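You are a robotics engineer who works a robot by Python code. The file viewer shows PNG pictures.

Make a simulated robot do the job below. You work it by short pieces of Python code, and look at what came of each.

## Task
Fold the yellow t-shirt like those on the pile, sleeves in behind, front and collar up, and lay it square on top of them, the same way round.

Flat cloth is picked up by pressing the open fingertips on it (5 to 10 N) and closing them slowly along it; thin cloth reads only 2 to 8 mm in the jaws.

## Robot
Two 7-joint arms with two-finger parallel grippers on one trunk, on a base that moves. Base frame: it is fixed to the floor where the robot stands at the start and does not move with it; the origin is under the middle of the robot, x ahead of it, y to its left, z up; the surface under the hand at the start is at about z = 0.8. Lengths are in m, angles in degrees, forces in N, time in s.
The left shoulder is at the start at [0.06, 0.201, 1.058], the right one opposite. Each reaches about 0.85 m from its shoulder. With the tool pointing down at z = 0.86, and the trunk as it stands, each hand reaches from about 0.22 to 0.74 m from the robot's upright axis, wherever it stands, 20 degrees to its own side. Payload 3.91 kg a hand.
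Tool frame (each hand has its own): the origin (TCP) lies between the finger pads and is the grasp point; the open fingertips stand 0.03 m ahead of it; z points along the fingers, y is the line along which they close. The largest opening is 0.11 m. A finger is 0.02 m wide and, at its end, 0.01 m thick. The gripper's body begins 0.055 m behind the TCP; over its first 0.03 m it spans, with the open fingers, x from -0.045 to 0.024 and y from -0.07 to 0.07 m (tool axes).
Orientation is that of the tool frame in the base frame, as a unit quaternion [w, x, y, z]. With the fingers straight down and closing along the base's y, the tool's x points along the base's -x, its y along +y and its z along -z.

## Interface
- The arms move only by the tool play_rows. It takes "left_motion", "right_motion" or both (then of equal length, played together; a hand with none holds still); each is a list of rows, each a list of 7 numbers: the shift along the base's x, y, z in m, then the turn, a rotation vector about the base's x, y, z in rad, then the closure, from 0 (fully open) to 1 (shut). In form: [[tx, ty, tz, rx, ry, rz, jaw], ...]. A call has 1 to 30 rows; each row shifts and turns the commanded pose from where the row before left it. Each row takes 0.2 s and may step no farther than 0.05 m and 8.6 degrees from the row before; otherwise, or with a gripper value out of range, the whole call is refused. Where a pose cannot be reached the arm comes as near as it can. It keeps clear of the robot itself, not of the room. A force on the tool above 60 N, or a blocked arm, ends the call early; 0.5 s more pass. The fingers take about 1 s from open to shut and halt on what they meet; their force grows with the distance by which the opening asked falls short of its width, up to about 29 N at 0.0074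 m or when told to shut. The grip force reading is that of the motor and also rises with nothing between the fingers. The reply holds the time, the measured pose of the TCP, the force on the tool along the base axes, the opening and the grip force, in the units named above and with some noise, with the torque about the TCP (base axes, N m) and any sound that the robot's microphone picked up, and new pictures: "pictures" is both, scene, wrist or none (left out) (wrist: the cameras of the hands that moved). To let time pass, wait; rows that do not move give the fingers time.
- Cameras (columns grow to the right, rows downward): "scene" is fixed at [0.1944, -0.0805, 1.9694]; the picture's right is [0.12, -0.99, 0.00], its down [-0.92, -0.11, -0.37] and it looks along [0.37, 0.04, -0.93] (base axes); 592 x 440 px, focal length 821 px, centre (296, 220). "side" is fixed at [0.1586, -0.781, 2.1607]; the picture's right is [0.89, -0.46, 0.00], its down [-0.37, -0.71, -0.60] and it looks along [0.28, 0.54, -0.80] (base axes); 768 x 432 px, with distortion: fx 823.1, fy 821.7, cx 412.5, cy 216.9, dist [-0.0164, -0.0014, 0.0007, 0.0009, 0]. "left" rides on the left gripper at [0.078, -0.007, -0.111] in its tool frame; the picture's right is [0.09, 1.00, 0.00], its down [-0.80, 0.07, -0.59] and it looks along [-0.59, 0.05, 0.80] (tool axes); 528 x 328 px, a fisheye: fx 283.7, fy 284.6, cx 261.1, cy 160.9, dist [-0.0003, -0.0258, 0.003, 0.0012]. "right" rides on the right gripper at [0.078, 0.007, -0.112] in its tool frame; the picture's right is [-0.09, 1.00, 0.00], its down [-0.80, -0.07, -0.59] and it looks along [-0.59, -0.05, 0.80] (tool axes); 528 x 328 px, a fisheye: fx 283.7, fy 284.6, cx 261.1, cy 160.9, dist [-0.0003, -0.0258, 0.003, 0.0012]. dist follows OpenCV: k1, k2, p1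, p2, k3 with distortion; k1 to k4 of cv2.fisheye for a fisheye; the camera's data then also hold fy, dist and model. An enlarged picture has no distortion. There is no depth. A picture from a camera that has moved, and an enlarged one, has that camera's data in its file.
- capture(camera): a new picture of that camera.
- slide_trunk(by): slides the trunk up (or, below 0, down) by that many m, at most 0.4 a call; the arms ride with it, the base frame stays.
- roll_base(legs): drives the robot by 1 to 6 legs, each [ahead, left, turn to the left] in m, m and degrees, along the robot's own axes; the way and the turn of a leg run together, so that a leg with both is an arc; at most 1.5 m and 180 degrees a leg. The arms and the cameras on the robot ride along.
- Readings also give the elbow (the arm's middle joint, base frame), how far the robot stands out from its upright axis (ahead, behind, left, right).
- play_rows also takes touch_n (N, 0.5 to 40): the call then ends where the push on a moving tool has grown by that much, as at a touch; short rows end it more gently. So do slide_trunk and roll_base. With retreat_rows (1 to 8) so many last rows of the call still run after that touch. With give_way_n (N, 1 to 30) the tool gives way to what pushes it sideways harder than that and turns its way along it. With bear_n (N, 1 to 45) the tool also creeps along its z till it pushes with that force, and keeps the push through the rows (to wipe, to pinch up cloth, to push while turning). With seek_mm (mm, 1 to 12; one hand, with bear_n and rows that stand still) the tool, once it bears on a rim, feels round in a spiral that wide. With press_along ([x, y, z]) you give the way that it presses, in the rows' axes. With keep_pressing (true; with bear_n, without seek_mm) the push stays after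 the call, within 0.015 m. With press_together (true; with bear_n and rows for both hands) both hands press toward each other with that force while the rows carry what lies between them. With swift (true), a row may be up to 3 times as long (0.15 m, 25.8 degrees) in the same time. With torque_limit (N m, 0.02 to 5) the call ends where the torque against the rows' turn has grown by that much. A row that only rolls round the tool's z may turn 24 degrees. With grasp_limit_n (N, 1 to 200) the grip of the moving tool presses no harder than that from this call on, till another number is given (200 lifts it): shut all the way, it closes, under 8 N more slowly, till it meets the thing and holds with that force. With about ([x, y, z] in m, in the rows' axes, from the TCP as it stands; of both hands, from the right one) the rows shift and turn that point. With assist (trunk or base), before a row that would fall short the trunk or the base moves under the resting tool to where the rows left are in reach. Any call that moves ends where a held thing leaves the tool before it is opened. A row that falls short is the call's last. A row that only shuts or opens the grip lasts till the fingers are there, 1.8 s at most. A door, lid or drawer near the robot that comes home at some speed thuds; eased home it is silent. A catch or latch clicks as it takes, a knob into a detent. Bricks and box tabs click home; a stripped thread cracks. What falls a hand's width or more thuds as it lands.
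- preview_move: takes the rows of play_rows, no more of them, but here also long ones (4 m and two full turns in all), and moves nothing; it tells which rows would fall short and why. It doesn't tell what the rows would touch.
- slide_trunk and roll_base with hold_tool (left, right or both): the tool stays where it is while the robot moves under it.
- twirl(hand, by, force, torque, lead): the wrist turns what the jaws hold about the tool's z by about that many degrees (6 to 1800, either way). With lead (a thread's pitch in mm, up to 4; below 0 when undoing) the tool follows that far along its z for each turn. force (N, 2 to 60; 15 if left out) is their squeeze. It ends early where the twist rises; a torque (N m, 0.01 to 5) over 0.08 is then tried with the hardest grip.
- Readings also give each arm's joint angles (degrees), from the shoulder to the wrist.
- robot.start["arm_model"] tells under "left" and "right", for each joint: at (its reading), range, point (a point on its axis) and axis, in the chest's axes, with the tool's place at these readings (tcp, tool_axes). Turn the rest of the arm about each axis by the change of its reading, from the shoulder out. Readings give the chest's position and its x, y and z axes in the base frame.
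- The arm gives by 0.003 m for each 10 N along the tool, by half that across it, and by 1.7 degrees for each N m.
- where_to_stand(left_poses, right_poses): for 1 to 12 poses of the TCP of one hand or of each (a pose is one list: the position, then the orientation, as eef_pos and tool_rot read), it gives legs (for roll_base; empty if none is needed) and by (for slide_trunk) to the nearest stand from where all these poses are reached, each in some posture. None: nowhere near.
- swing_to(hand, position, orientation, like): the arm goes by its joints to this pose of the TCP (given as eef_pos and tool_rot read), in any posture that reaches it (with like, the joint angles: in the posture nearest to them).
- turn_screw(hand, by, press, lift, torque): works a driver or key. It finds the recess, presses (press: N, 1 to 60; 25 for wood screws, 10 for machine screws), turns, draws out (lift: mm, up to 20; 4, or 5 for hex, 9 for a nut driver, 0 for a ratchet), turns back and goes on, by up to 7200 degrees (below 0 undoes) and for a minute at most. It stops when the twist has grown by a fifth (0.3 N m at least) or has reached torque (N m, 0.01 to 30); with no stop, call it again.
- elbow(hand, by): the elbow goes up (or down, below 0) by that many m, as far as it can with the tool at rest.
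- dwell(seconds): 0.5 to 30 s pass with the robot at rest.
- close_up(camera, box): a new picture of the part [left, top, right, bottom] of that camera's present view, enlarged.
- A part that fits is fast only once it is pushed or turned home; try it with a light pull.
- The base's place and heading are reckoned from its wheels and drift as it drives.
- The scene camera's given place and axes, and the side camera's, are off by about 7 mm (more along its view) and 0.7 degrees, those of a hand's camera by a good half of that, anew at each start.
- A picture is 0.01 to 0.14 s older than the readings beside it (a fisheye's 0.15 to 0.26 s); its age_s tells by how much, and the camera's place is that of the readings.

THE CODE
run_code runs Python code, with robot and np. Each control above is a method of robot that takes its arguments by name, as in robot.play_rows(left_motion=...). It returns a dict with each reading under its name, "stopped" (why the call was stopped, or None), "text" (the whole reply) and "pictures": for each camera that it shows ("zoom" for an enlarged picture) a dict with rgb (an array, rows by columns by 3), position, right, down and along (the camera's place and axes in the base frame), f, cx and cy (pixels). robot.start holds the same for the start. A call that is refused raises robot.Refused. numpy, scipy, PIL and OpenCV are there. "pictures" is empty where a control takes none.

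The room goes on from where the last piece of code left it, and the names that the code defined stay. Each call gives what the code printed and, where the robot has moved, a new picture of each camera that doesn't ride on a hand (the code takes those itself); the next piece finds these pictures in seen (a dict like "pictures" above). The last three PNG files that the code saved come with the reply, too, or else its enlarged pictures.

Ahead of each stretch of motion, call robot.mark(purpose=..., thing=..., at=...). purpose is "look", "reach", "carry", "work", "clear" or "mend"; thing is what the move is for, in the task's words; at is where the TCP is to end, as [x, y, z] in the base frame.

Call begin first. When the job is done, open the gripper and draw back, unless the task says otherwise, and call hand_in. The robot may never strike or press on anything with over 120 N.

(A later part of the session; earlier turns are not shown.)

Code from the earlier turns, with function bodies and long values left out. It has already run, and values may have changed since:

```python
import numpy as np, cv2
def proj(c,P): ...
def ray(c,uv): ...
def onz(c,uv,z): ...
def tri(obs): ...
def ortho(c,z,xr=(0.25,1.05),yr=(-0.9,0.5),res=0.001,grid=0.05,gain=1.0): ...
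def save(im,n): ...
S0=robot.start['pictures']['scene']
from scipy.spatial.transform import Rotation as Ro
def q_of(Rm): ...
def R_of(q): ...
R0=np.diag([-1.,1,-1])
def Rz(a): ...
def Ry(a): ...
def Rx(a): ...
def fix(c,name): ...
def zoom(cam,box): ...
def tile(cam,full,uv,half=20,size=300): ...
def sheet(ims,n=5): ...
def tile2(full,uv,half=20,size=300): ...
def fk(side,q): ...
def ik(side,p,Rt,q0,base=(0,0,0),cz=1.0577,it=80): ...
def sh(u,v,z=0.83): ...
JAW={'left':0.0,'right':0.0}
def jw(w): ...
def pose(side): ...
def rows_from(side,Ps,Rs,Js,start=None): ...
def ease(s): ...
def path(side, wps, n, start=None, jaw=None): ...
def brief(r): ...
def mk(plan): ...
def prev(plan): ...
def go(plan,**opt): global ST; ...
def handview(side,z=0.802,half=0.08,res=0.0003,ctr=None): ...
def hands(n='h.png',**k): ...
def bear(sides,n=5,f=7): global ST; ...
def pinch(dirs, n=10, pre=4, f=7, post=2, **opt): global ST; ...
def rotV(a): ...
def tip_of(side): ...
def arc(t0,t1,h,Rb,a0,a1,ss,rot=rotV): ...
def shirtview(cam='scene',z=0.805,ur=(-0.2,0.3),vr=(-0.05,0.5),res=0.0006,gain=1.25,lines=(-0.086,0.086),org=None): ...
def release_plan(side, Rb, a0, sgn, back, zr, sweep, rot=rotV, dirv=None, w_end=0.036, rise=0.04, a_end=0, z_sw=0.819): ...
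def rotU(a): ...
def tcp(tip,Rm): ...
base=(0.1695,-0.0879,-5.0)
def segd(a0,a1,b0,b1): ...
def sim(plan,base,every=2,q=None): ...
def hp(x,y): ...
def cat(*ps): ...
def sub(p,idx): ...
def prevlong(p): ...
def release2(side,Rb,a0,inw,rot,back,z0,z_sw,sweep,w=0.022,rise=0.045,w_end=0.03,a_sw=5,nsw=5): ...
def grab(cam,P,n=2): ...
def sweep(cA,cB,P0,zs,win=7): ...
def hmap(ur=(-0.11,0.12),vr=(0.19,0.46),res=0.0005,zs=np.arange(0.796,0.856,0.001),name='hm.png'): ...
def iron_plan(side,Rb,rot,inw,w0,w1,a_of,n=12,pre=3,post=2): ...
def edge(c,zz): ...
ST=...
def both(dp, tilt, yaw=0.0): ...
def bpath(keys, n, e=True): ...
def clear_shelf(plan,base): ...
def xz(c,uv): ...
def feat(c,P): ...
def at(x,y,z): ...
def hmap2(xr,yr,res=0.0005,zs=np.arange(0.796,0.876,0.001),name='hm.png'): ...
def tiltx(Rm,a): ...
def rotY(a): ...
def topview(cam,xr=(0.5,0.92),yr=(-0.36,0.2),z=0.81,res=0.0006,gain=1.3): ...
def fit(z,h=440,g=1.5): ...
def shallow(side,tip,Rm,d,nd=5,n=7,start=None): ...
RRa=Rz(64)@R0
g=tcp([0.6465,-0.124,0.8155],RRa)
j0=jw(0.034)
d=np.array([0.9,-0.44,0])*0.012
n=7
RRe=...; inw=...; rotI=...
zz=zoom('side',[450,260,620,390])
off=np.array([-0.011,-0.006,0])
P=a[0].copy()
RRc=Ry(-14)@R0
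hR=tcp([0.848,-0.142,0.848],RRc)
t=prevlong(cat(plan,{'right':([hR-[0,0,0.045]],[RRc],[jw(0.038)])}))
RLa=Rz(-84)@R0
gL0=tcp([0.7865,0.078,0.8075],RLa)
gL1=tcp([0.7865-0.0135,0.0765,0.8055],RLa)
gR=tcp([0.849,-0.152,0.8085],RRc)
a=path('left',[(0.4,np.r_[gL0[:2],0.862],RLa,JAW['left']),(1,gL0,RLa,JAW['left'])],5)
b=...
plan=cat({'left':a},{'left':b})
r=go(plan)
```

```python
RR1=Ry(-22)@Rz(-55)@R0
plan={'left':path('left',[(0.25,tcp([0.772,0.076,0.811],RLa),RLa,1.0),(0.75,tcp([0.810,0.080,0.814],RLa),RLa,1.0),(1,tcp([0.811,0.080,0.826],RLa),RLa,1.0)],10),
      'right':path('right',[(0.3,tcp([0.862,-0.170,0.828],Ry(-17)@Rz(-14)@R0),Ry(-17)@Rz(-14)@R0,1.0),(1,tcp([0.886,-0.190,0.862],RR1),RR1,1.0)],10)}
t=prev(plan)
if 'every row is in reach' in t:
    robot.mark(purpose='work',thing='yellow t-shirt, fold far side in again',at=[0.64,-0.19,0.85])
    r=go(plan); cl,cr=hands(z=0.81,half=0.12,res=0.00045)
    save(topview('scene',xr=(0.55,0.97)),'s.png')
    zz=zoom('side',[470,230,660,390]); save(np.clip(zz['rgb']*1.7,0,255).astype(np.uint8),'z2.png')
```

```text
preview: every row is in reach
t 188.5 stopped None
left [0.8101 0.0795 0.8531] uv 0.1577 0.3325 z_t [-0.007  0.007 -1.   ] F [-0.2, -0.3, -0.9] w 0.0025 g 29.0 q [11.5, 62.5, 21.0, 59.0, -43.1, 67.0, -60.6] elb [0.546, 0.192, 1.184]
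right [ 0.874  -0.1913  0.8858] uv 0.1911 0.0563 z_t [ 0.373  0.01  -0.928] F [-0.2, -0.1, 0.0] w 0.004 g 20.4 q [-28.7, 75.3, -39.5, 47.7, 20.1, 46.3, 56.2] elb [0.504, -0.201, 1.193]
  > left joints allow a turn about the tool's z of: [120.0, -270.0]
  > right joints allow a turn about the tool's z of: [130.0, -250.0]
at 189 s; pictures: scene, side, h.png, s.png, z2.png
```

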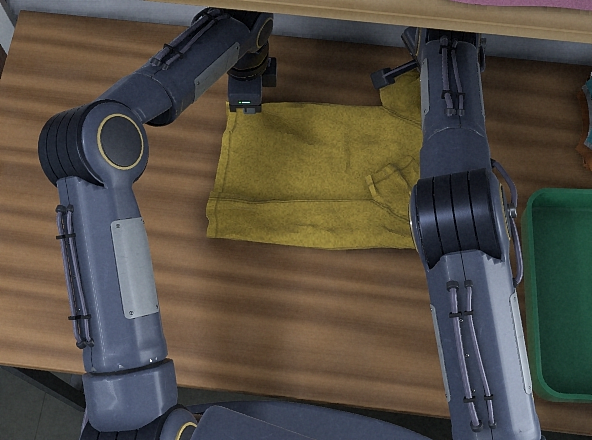

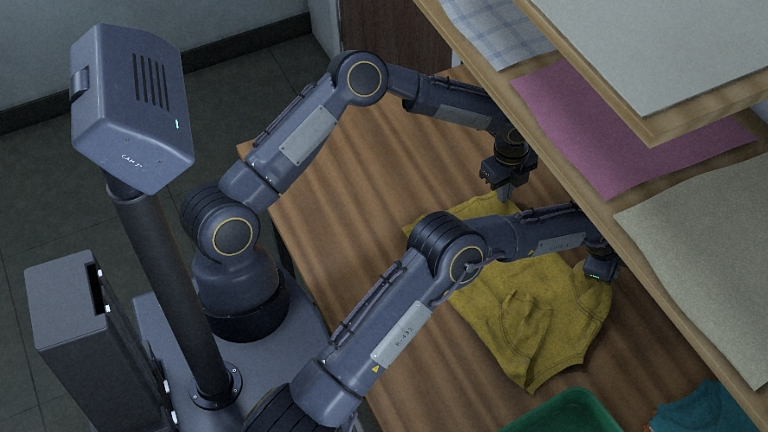

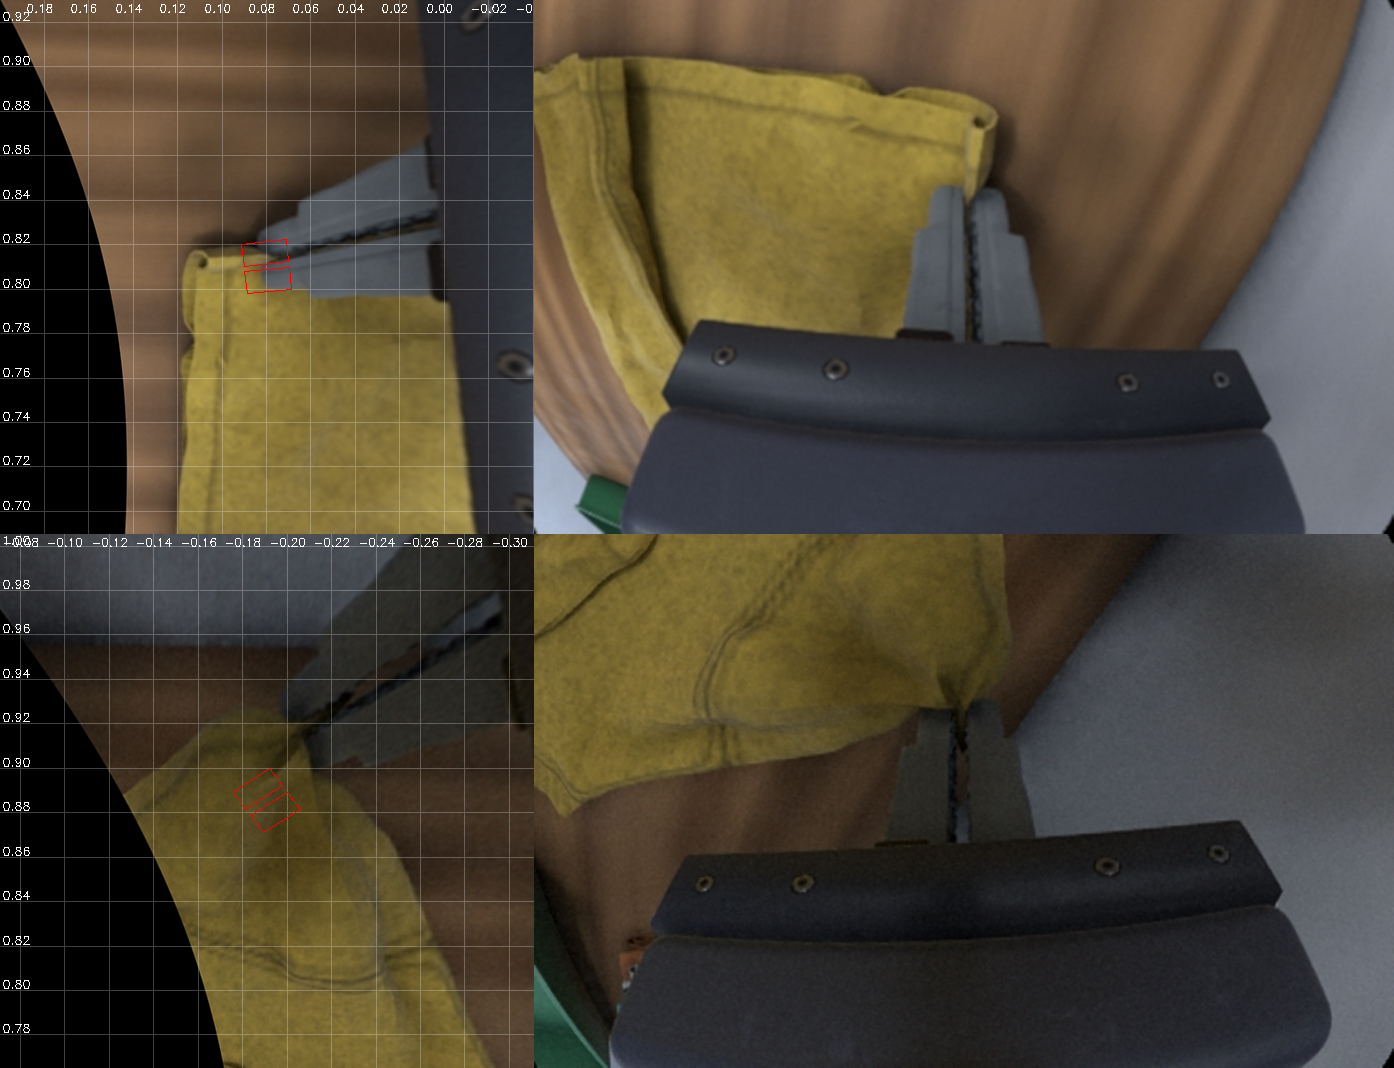

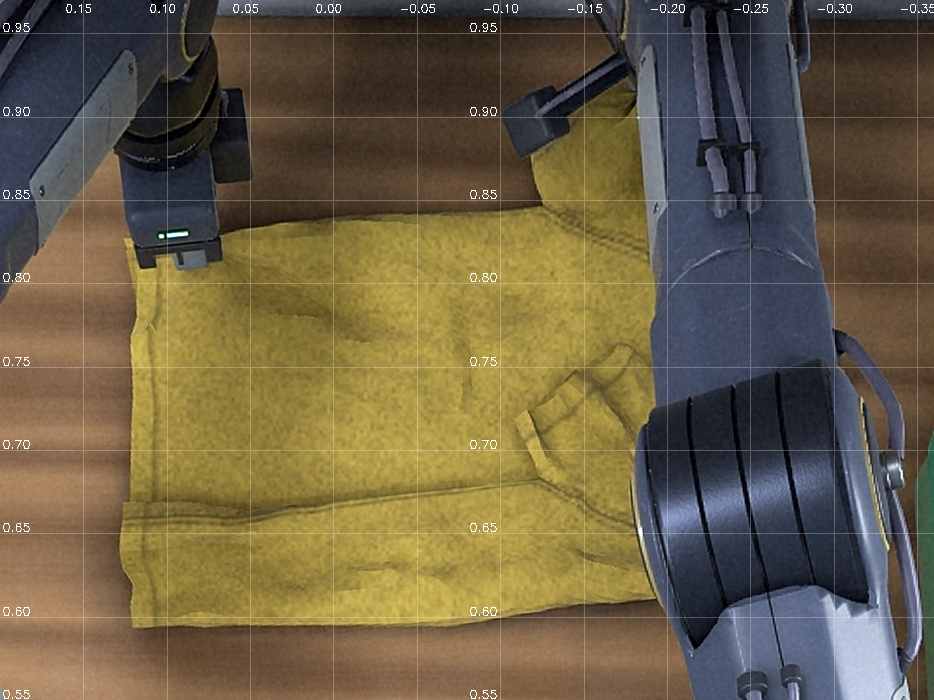

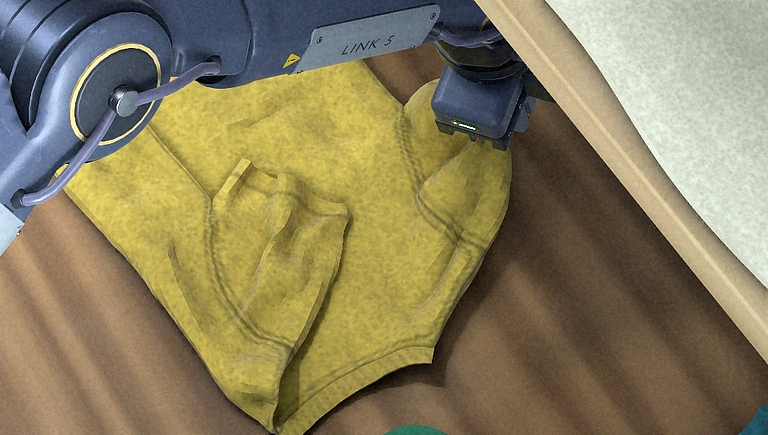

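```python
def rotXt(a): return Ry(a)       # a>0: top leans toward +x
ss=ease(np.arange(1,17)/16)
tl,tr=tip_of('left'),tip_of('right')
A=arc(tl,np.array([0.716,0.076,0.815]),0.022,RLa,0,-35,ss,rotXt)
RRd=Rz(-115)@R0
Pr=[];Rr_=[]
for s in ss:
    w=0.5*s+0.5*(1-np.cos(np.pi*s))/2
    tp=tr+(np.array([0.652,-0.192,0.830])-tr)*w+[0,0,0.068*np.sin(np.pi*s)**0.9 if s<1 else 0]
    Rm=Ry(-22-10*s)@Rz(-55-60*s)@R0; Pr.append(tcp(tp,Rm)); Rr_.append(Rm)
plan={'left':A,'right':(np.array(Pr),np.array(Rr_),[1.0]*16)}
t=prev(plan); qq=sim(plan,base,5); w=clear_shelf(plan,base)
if 'every row is in reach' in t and w>0.085:
    r=go(plan); cl,cr=hands(z=0.812,half=0.12,res=0.00045)
    save(topview('scene'),'s.png'); save(topview('side',gain=1.6),'s2.png')
```

```text
preview: every row is in reach
0 gap 0.271 ('l', [12.0, 61.0, 21.0, 61.0, -43.0, 65.0, -60.0], 'e 0.000', 'elb', [0.54, 0.2, 1.19], 'wr', [0.8, 0.08, 1.06]) ('r', [-30.0, 75.0, -40.0, 49.0, 20.0, 46.0, 58.0], 'e 0.000', 'elb', [0.5, -0.2, 1.2], 'wr', [0.79, -0.19, 1.08])
5 gap 0.270 ('l', [12.0, 50.0, 18.0, 82.0, -50.0, 47.0, -48.0], 'e 0.000', 'elb', [0.51, 0.21, 1.24], 'wr', [0.73, 0.08, 1.07]) ('r', [-42.0, 62.0, -45.0, 74.0, 24.0, 35.0, 72.0], 'e 0.000', 'elb', [0.44, -0.18, 1.27], 'wr', [0.71, -0.19, 1.12])
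10 gap 0.269 ('l', [1.0, 42.0, -1.0, 106.0, -78.0, 20.0, -13.0], 'e 0.000', 'elb', [0.48, 0.18, 1.29], 'wr', [0.63, 0.08, 1.05]) ('r', [-54.0, 53.0, -46.0, 106.0, 35.0, 13.0, 84.0], 'e 0.000', 'elb', [0.38, -0.17, 1.33], 'wr', [0.59, -0.19, 1.09])
15 gap 0.270 ('l', [6.0, 44.0, 4.0, 117.0, -132.0, 27.0, 39.0], 'e 0.000', 'elb', [0.49, 0.19, 1.28], 'wr', [0.58, 0.08, 1.01]) ('r', [-42.0, 51.0, -27.0, 118.0, 42.0, -11.0, 90.0], 'e 0.000', 'elb', [0.41, -0.22, 1.32], 'wr', [0.53, -0.19, 1.03])
link axes to shelf: 0.123
t 192.3 stopped None
left [0.6981 0.0758 0.8394] uv 0.046 0.3413 z_t [ 0.574 -0.    -0.819] F [-0.1, -0.8, -0.5] w 0.0025 g 29.1 q [4.6, 43.2, 2.7, 117.1, -132.9, 26.4, 40.9] elb [0.482, 0.189, 1.282]
right [ 0.6354 -0.1922  0.855 ] uv -0.0462 0.082 z_t [ 0.525 -0.001 -0.851] F [-0.2, -0.2, 0.1] w 0.0038 g 19.4 q [-43.1, 51.1, -27.9, 118.2, 41.4, -10.3, 91.1] elb [0.408, -0.215, 1.318]
  > left joints allow a turn about the tool's z of: [250.0, -210.0]
  > right joints allow a turn about the tool's z of: [180.0, -350.0]
at 192 s; pictures: scene, side, h.png, s.png, s2.png
```

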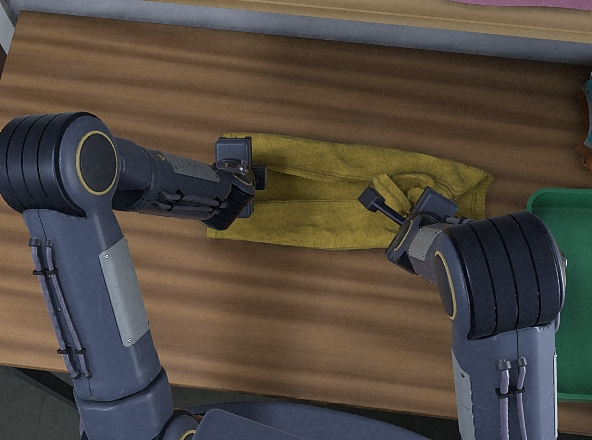

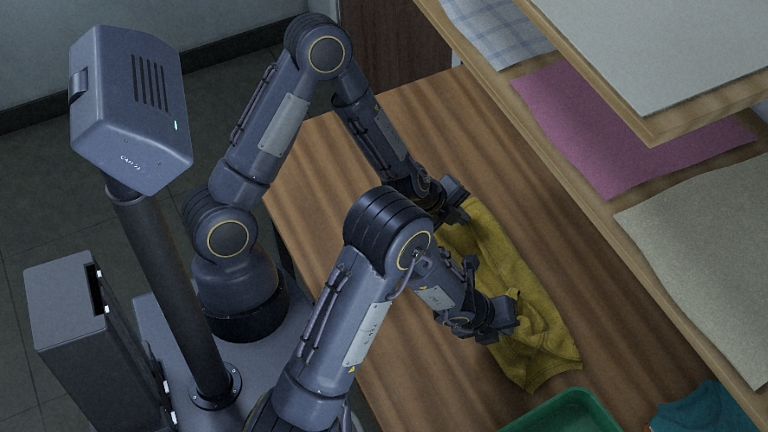

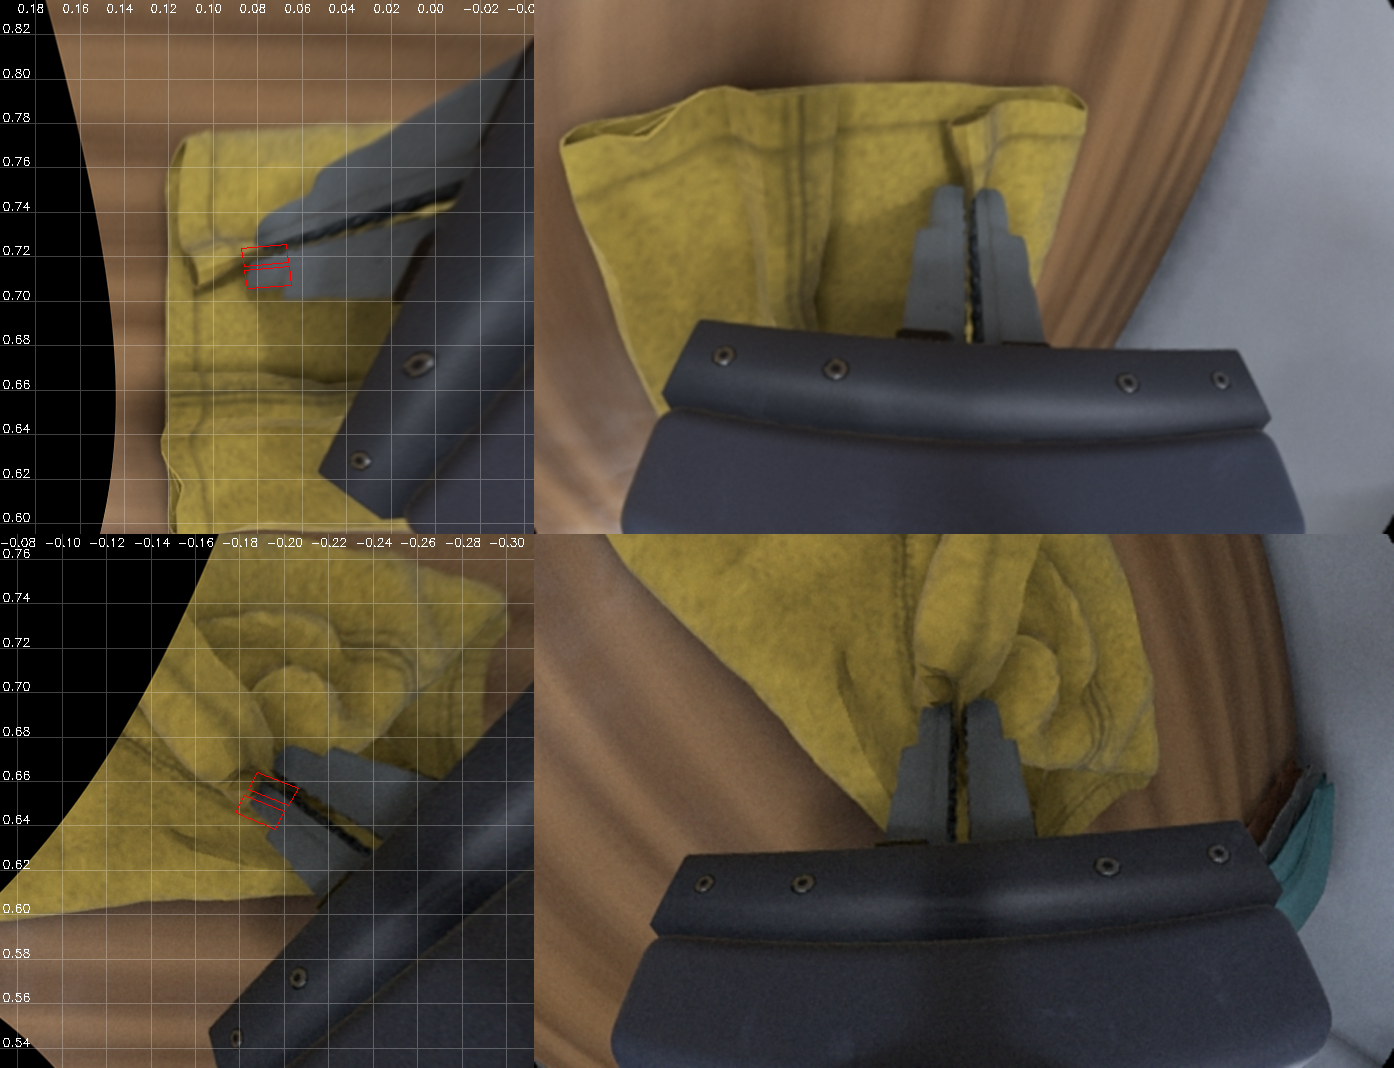

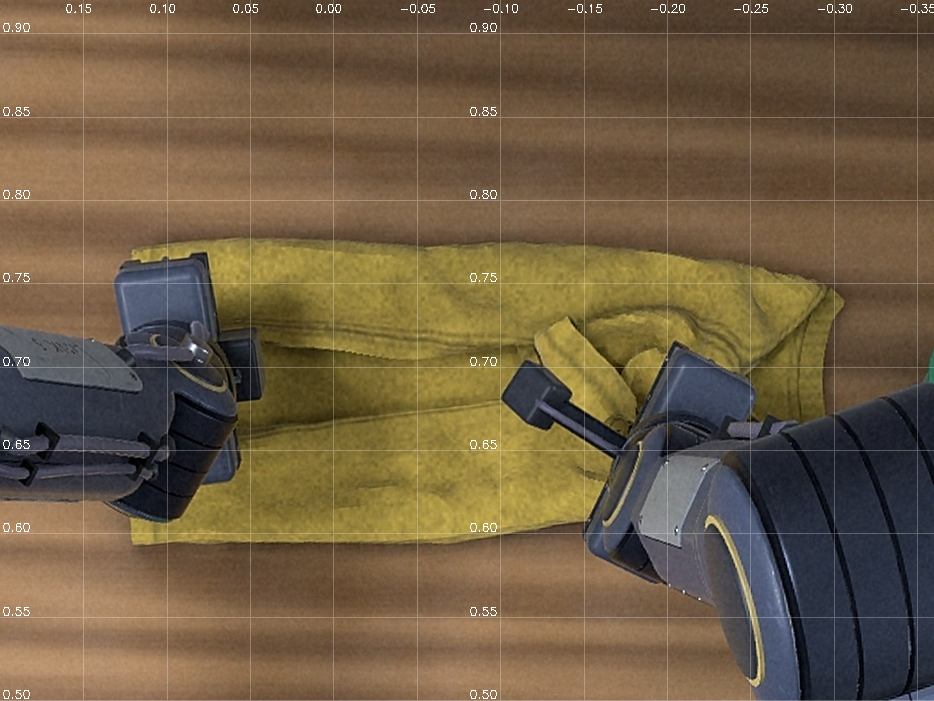

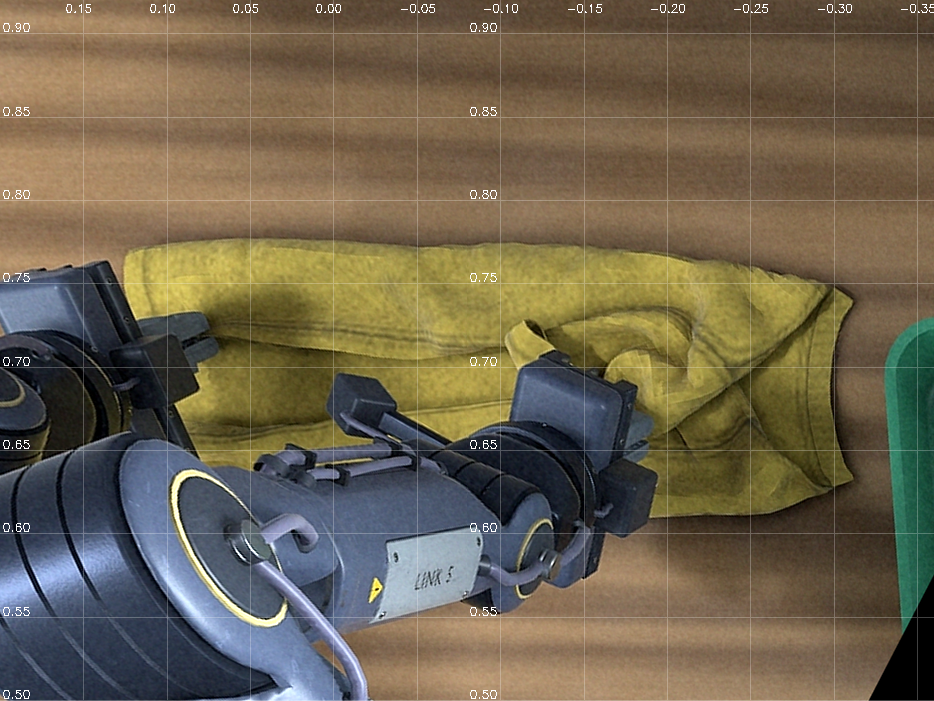

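```python
import inspect
print(tip_of('left'), tip_of('right'), JAW)
```

```text
[0.71532794 0.07578925 0.81483991] [ 0.651155   -0.19224104  0.82947005] {'left': 1.0, 'right': 1.0}
at 192 s; pictures: none, as the robot has not moved
```

```python
save(topview('scene',xr=(0.54,0.86),yr=(-0.36,0.18)),'a.png')
save(topview('side',xr=(0.54,0.86),yr=(-0.36,0.18)),'b.png')
cl,cr=hands('c.png',z=0.81,half=0.1,res=0.0004)
```

```text
at 192 s; pictures: a.png, b.png, c.png
```

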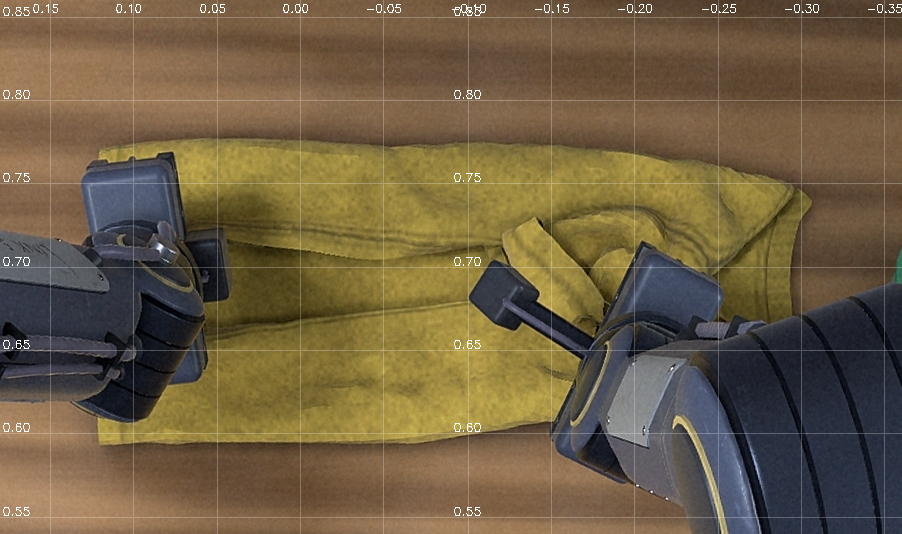

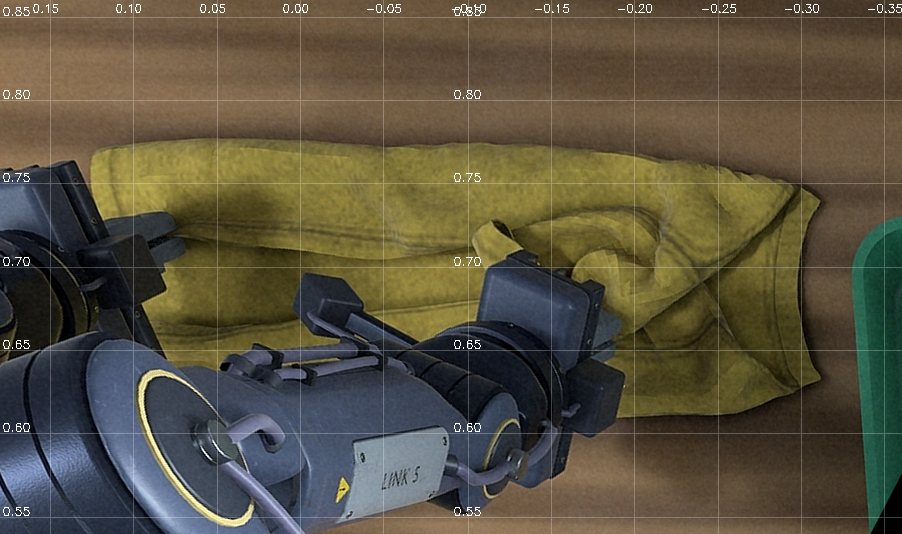

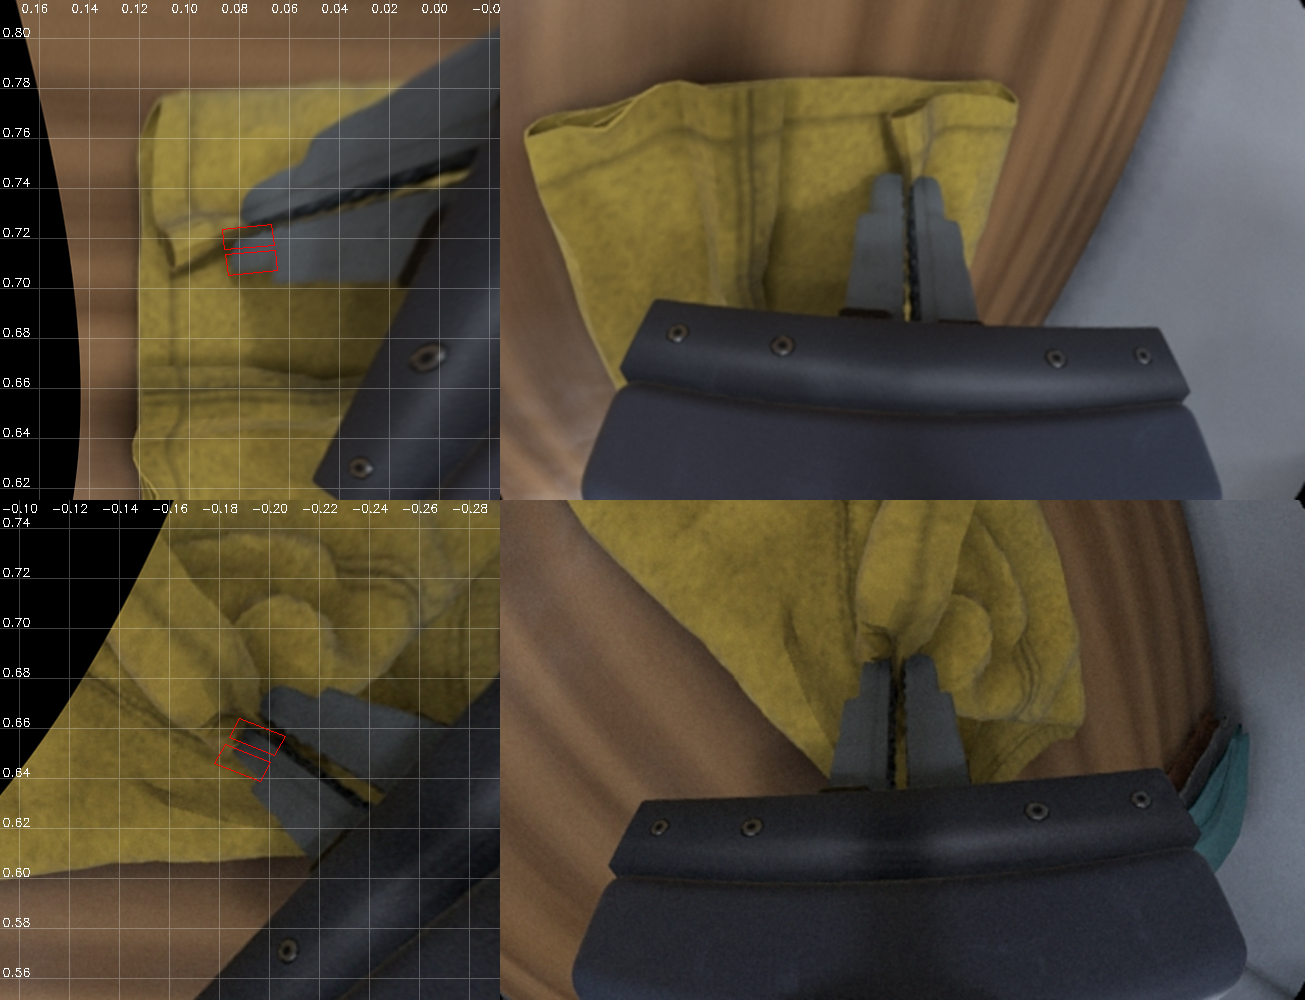

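```python
P=np.array([[x,y,0.81] for x in (0.6,0.79) for y in (-0.08,-0.32)])
a=grab('scene',P,1); b=grab('side',P,1)
print(a['rgb'].shape,b['rgb'].shape)
save(cv2.resize(np.uint8(np.clip(a['rgb']*1.4,0,255)),None,fx=2,fy=2,interpolation=cv2.INTER_CUBIC),'a.png')
save(cv2.resize(np.uint8(np.clip(b['rgb']*1.4,0,255)),None,fx=2,fy=2,interpolation=cv2.INTER_CUBIC),'b.png')
Z,C=hmap2((0.6,0.8),(-0.33,-0.07))
```

```text
(440, 592, 3) (435, 768, 3)
at 192 s; pictures: a.png, b.png, hm.png
```

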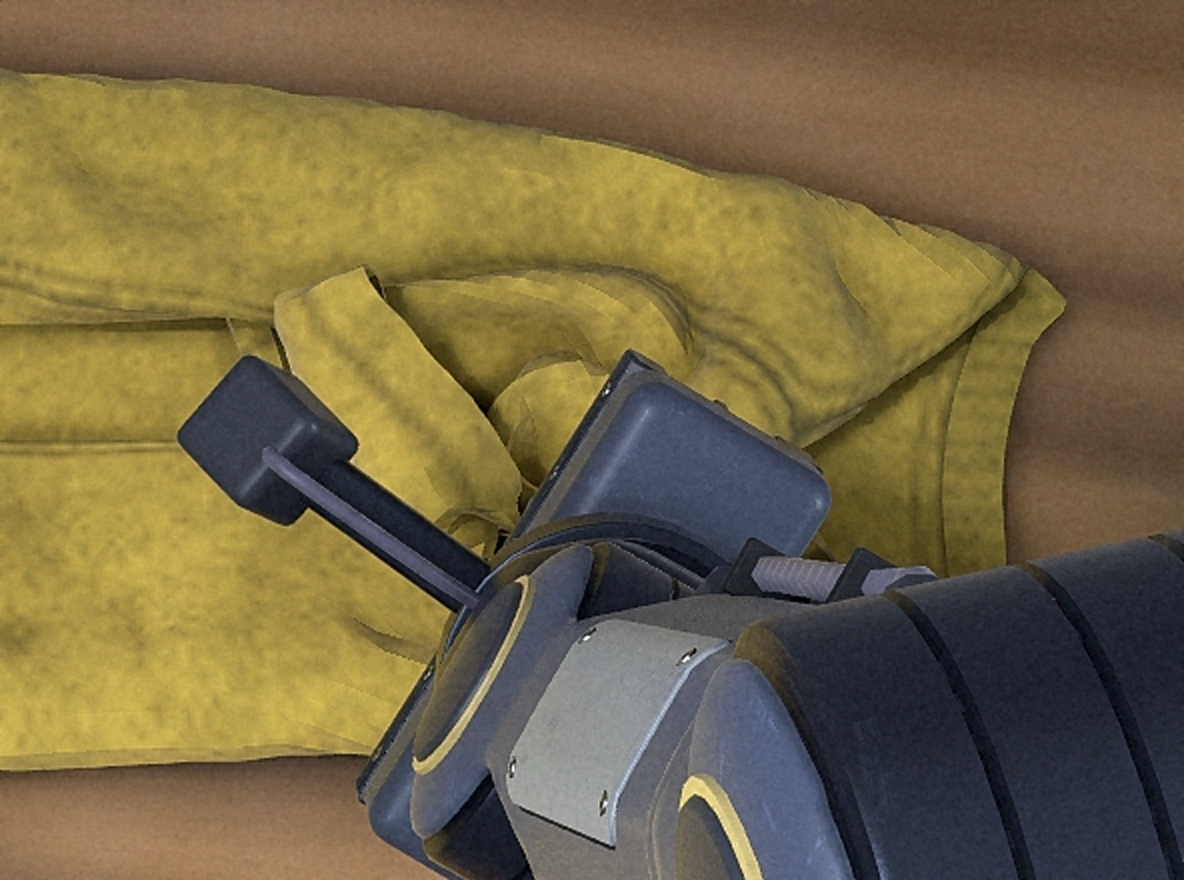

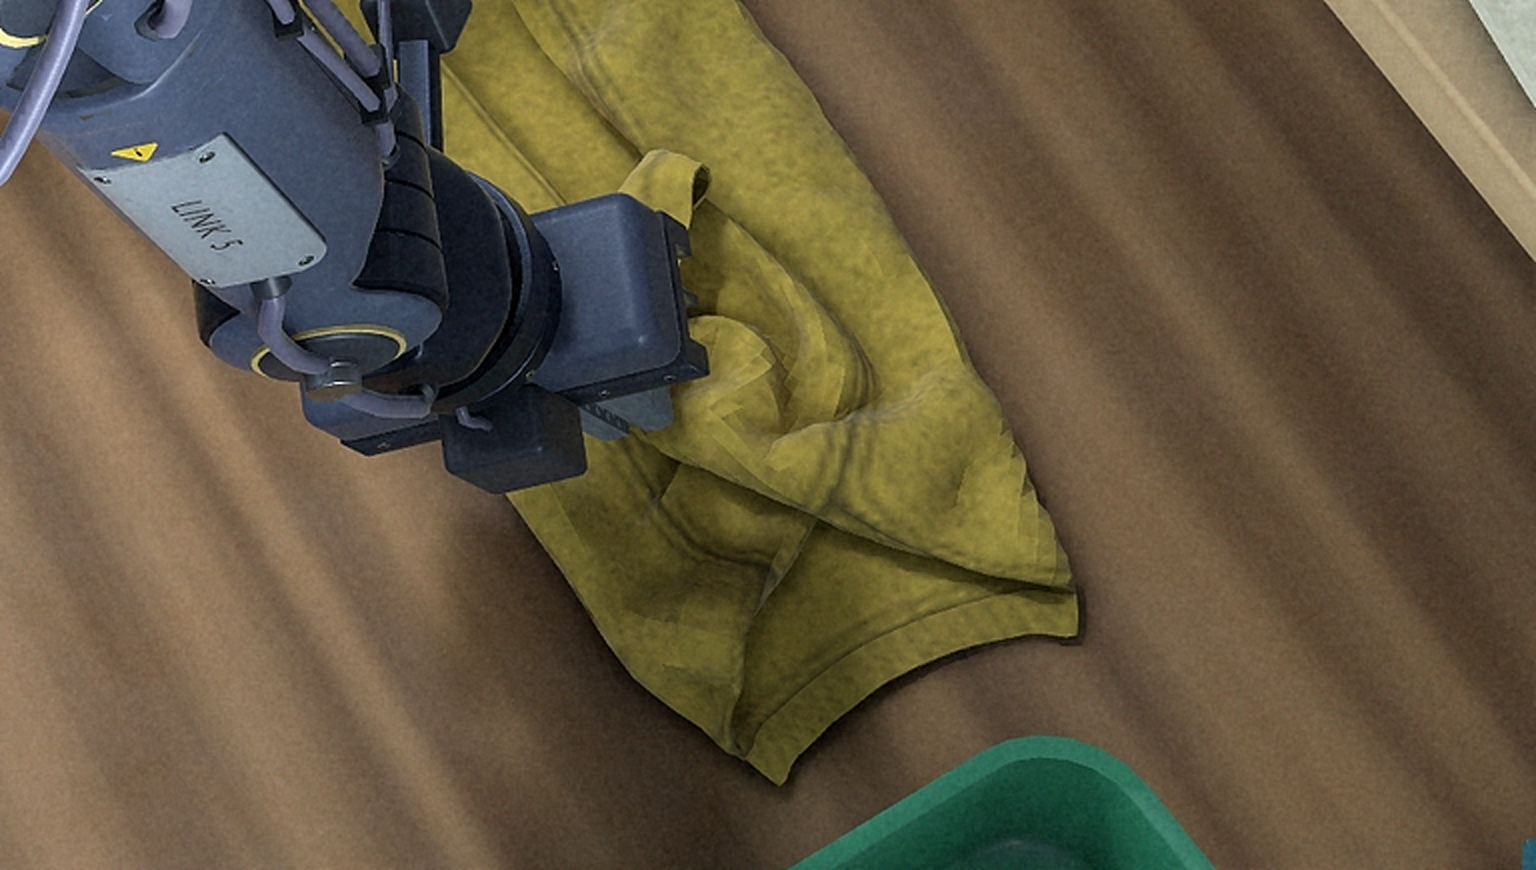

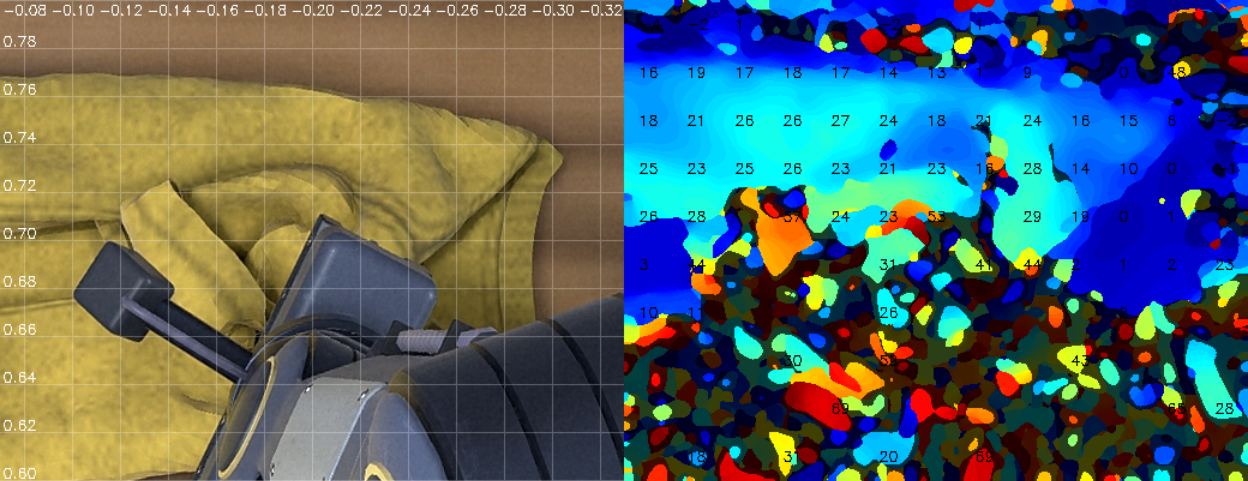

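```python
im=ortho(fix(S0,'scene'),0.802,(0.36,0.97),(-0.36,0.36),0.0007,grid=0.05,gain=1.3)
save(im,'a.png')
import os,glob,time
print(sorted([(os.path.getmtime(f),f) for f in glob.glob('*.png')])[-15:])
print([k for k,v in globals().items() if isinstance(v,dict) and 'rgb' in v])
```

```text
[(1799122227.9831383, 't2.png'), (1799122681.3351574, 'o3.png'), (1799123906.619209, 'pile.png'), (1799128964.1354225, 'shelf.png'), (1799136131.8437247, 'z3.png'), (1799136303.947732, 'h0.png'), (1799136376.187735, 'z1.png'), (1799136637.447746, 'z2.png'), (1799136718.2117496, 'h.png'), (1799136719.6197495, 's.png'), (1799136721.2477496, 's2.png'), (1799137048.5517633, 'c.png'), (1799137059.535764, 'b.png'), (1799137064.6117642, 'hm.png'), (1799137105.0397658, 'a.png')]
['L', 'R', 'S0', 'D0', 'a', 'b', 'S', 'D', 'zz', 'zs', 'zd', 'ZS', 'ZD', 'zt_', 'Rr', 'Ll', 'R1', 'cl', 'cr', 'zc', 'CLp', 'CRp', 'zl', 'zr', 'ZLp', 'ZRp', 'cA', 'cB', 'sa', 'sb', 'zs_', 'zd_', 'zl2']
at 192 s; pictures: a.png
```

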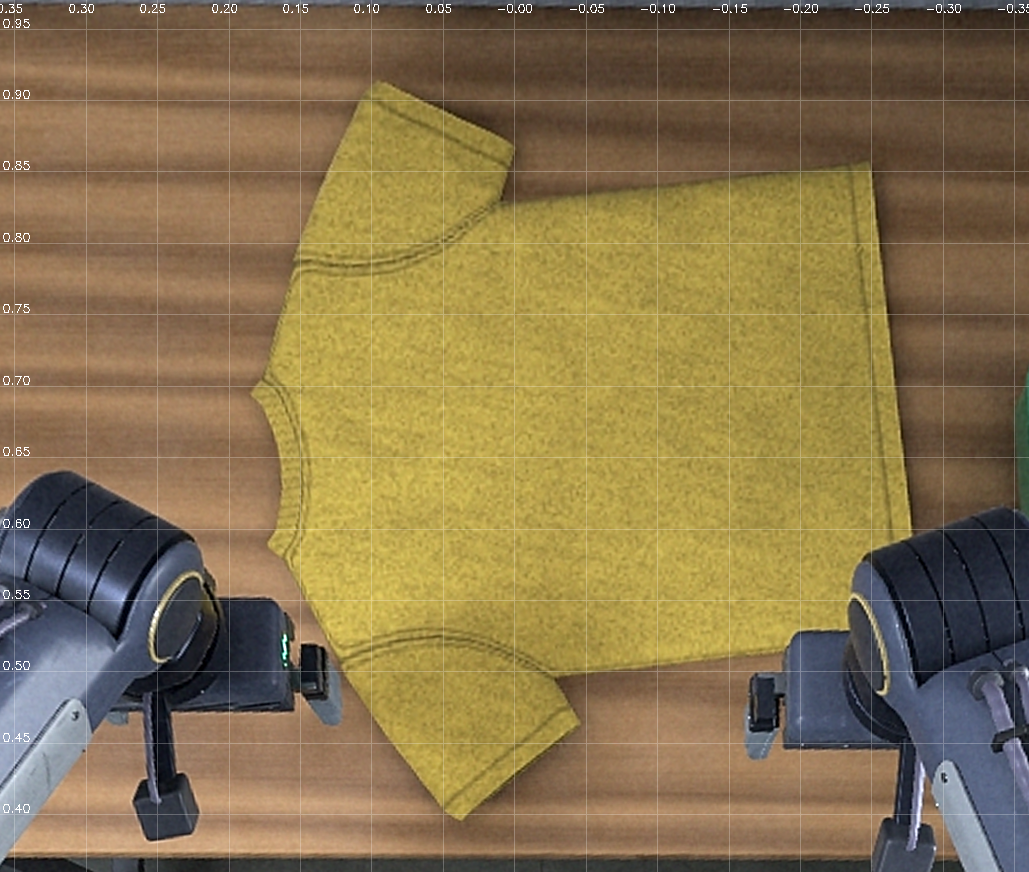

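View /tmp

```text
4.0K	/tmp
```

```python
from PIL import Image
print(os.getcwd())
for i,f in enumerate(['h0.png','z1.png','z2.png']):
    save(np.array(Image.open(f).convert('RGB')),'old%d.png'%i)
```

```text
/workdir/runs/start0
at 192 s; pictures: old0.png, old1.png, old2.png
```

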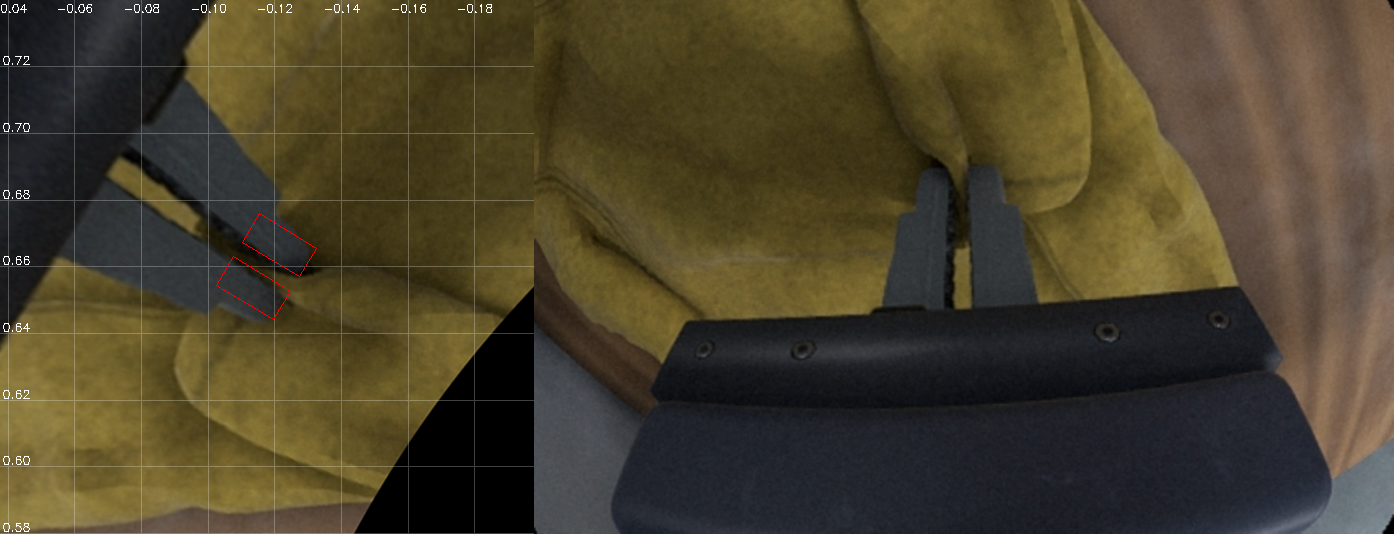

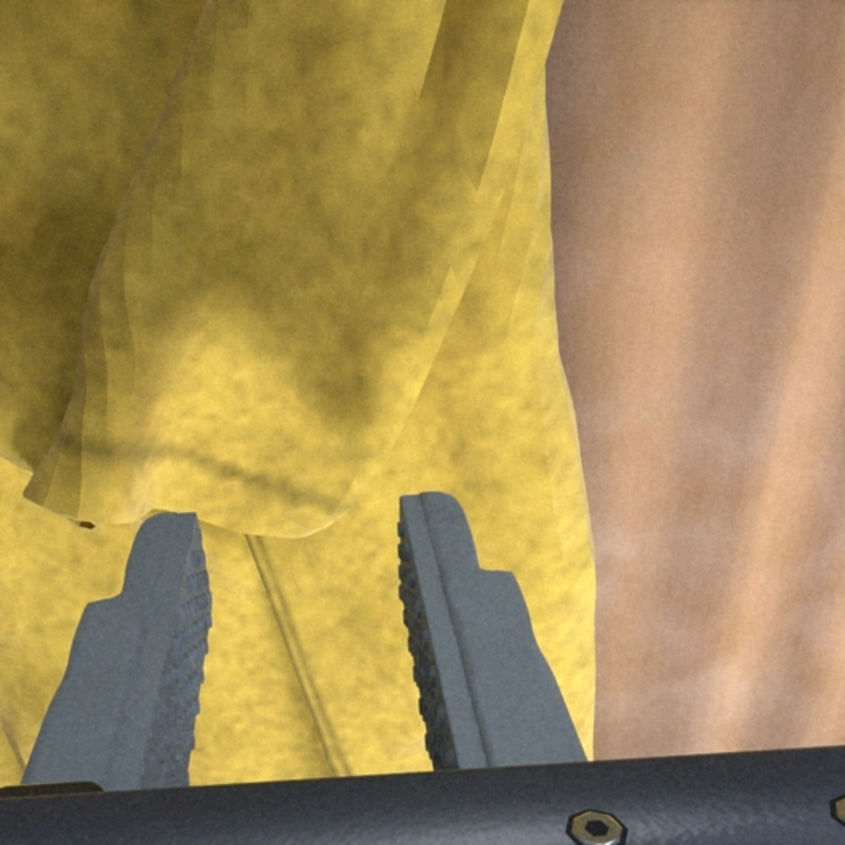

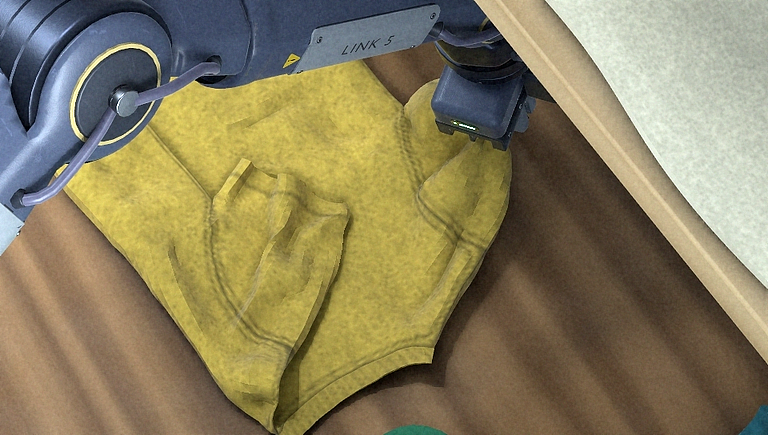

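```python
print(ST['left_grip_width'],ST['right_grip_width'],ST['right_joint_angles'] if 'right_joint_angles' in ST else [k for k in ST])
print({k:(np.round(v['range'],0) if isinstance(v,dict) and 'range' in v else None) for k,v in enumerate(robot.start['arm_model']['right']['joints'])} if 'joints' in robot.start['arm_model']['right'] else robot.start['arm_model']['right'])
RL1=Ry(-35)@RLa
RRe=Rz(-102)@R0
pl={'left':path('left',[(0.5,tcp([0.710,0.076,0.818],RL1),RL1,1.0),(1,tcp([0.706,0.076,0.814],RL1),RL1,1.0)],9),
    'right':path('right',[(0.5,tcp([0.679,-0.213,0.852],Ry(-20)@Rz(-108)@R0),Ry(-20)@Rz(-108)@R0,1.0),(1,tcp([0.676,-0.231,0.824],Ry(-28)@RRe),Ry(-28)@RRe,1.0)],9)}
prev(pl)
```

```text
0.0025 0.0038 ['stopped', 'text', 'time', 'left_eef_pos', 'left_tool_rot', 'left_contact_force', 'left_wrist_torque', 'left_grip_width', 'left_gripper_force', 'left_joint angles', 'left_elbow', 'right_eef_pos', 'right_tool_rot', 'right_contact_force', 'right_wrist_torque', 'right_grip_width', 'right_gripper_force', 'right_joint angles', 'right_elbow', "left joints allow a turn about the tool's z of", "right joints allow a turn about the tool's z of", 'trunk travel left (down, up)', 'robot x, y, heading', 'stands out', 'chest position', 'chest axes', 'pictures']
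{'at': [-2.28, 7.38, 11.47, 101.57, -21.51, 77.06, 19.71], 'range': [[-129.0, 129.0], [-84.0, 118.0], [-147.0, 147.0], [2.0, 152.0], [-164.0, 164.0], [-115.0, 115.0], [-172.0, 172.0]], 'point': [[0.0587, -0.1461, -0.1509], [0.0584, -0.2012, 0.0003], [0.0713, -0.2352, 0.095], [0.1014, -0.3145, 0.3159], [0.1931, -0.2818, 0.2937], [0.3879, -0.2122, 0.2466], [0.388, -0.2122, 0.1766]], 'axis': [[0.0014, 0.3427, -0.9394], [-0.0403, 0.9387, 0.3424], [0.127, -0.3351, 0.9336], [-0.2365, 0.9038, 0.3566], [0.9183, 0.3279, -0.222], [-0.3365, 0.9417, -0.001], [0.0022, -0.0002, -1.0]], 'slides': [False, False, False, False, False, False, False], 'tcp': [0.3883, -0.2122, 0.0416], 'tool_axes': [[-1.0, 0.0008, -0.0022], [0.0008, 1.0, -0.0002], [0.0022, -0.0002, -1.0]]}
preview: every row is in reach
at 192 s; pictures: scene, side
```

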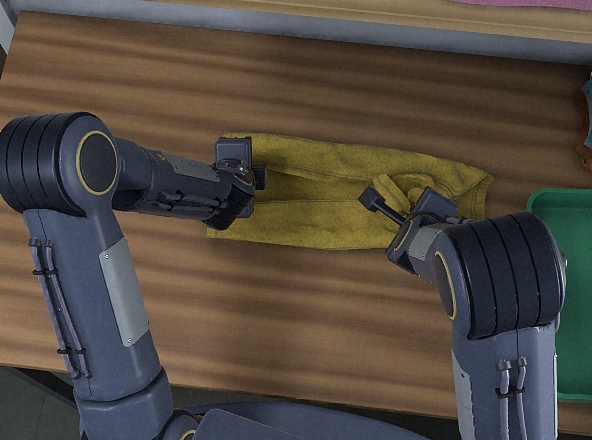

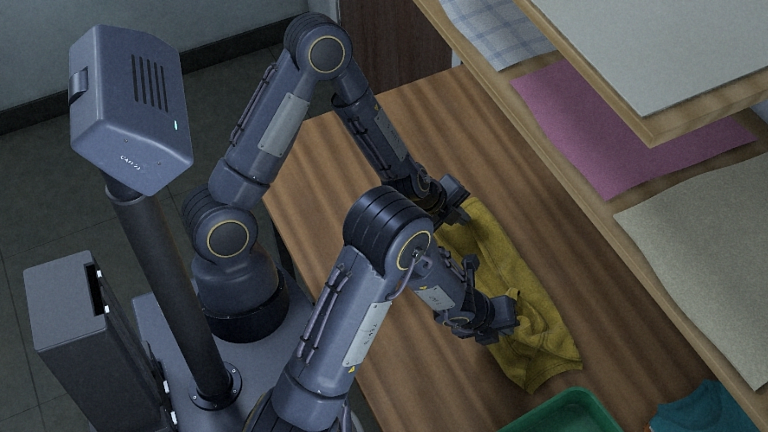

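```python
print(tip_of('left'), tip_of('right'))
robot.mark(purpose='mend',thing='far side of the yellow t-shirt',at=[float(a) for a in pl['right'][0][-1]])
r=go(pl)
save(topview('scene',xr=(0.54,0.86),yr=(-0.36,0.18)),'a.png')
save(topview('side',xr=(0.54,0.86),yr=(-0.36,0.18)),'b.png')
cl,cr=hands('c.png',z=0.81,half=0.1,res=0.0004)
```

```text
[0.71532794 0.07578925 0.81483991] [ 0.651155   -0.19224104  0.82947005]
t 194.5 stopped None
left [0.6888 0.0761 0.8384] uv 0.0368 0.3426 z_t [ 0.574 -0.    -0.819] F [-0.2, -0.8, -0.2] w 0.0025 g 29.2 q [5.6, 42.8, 3.8, 119.0, -134.6, 27.9, 42.3] elb [0.48, 0.194, 1.283]
right [ 0.6635 -0.231   0.8505] uv -0.0226 0.0403 z_t [ 0.466  0.006 -0.885] F [-0.1, 0.0, 0.3] w 0.0038 g 19.7 q [-36.9, 51.0, -30.8, 112.2, 36.1, -1.0, 76.4] elb [0.424, -0.237, 1.311]
  > left joints allow a turn about the tool's z of: [250.0, -210.0]
  > right joints allow a turn about the tool's z of: [150.0, -360.0]
at 197 s; pictures: scene, side, a.png, b.png, c.png
```

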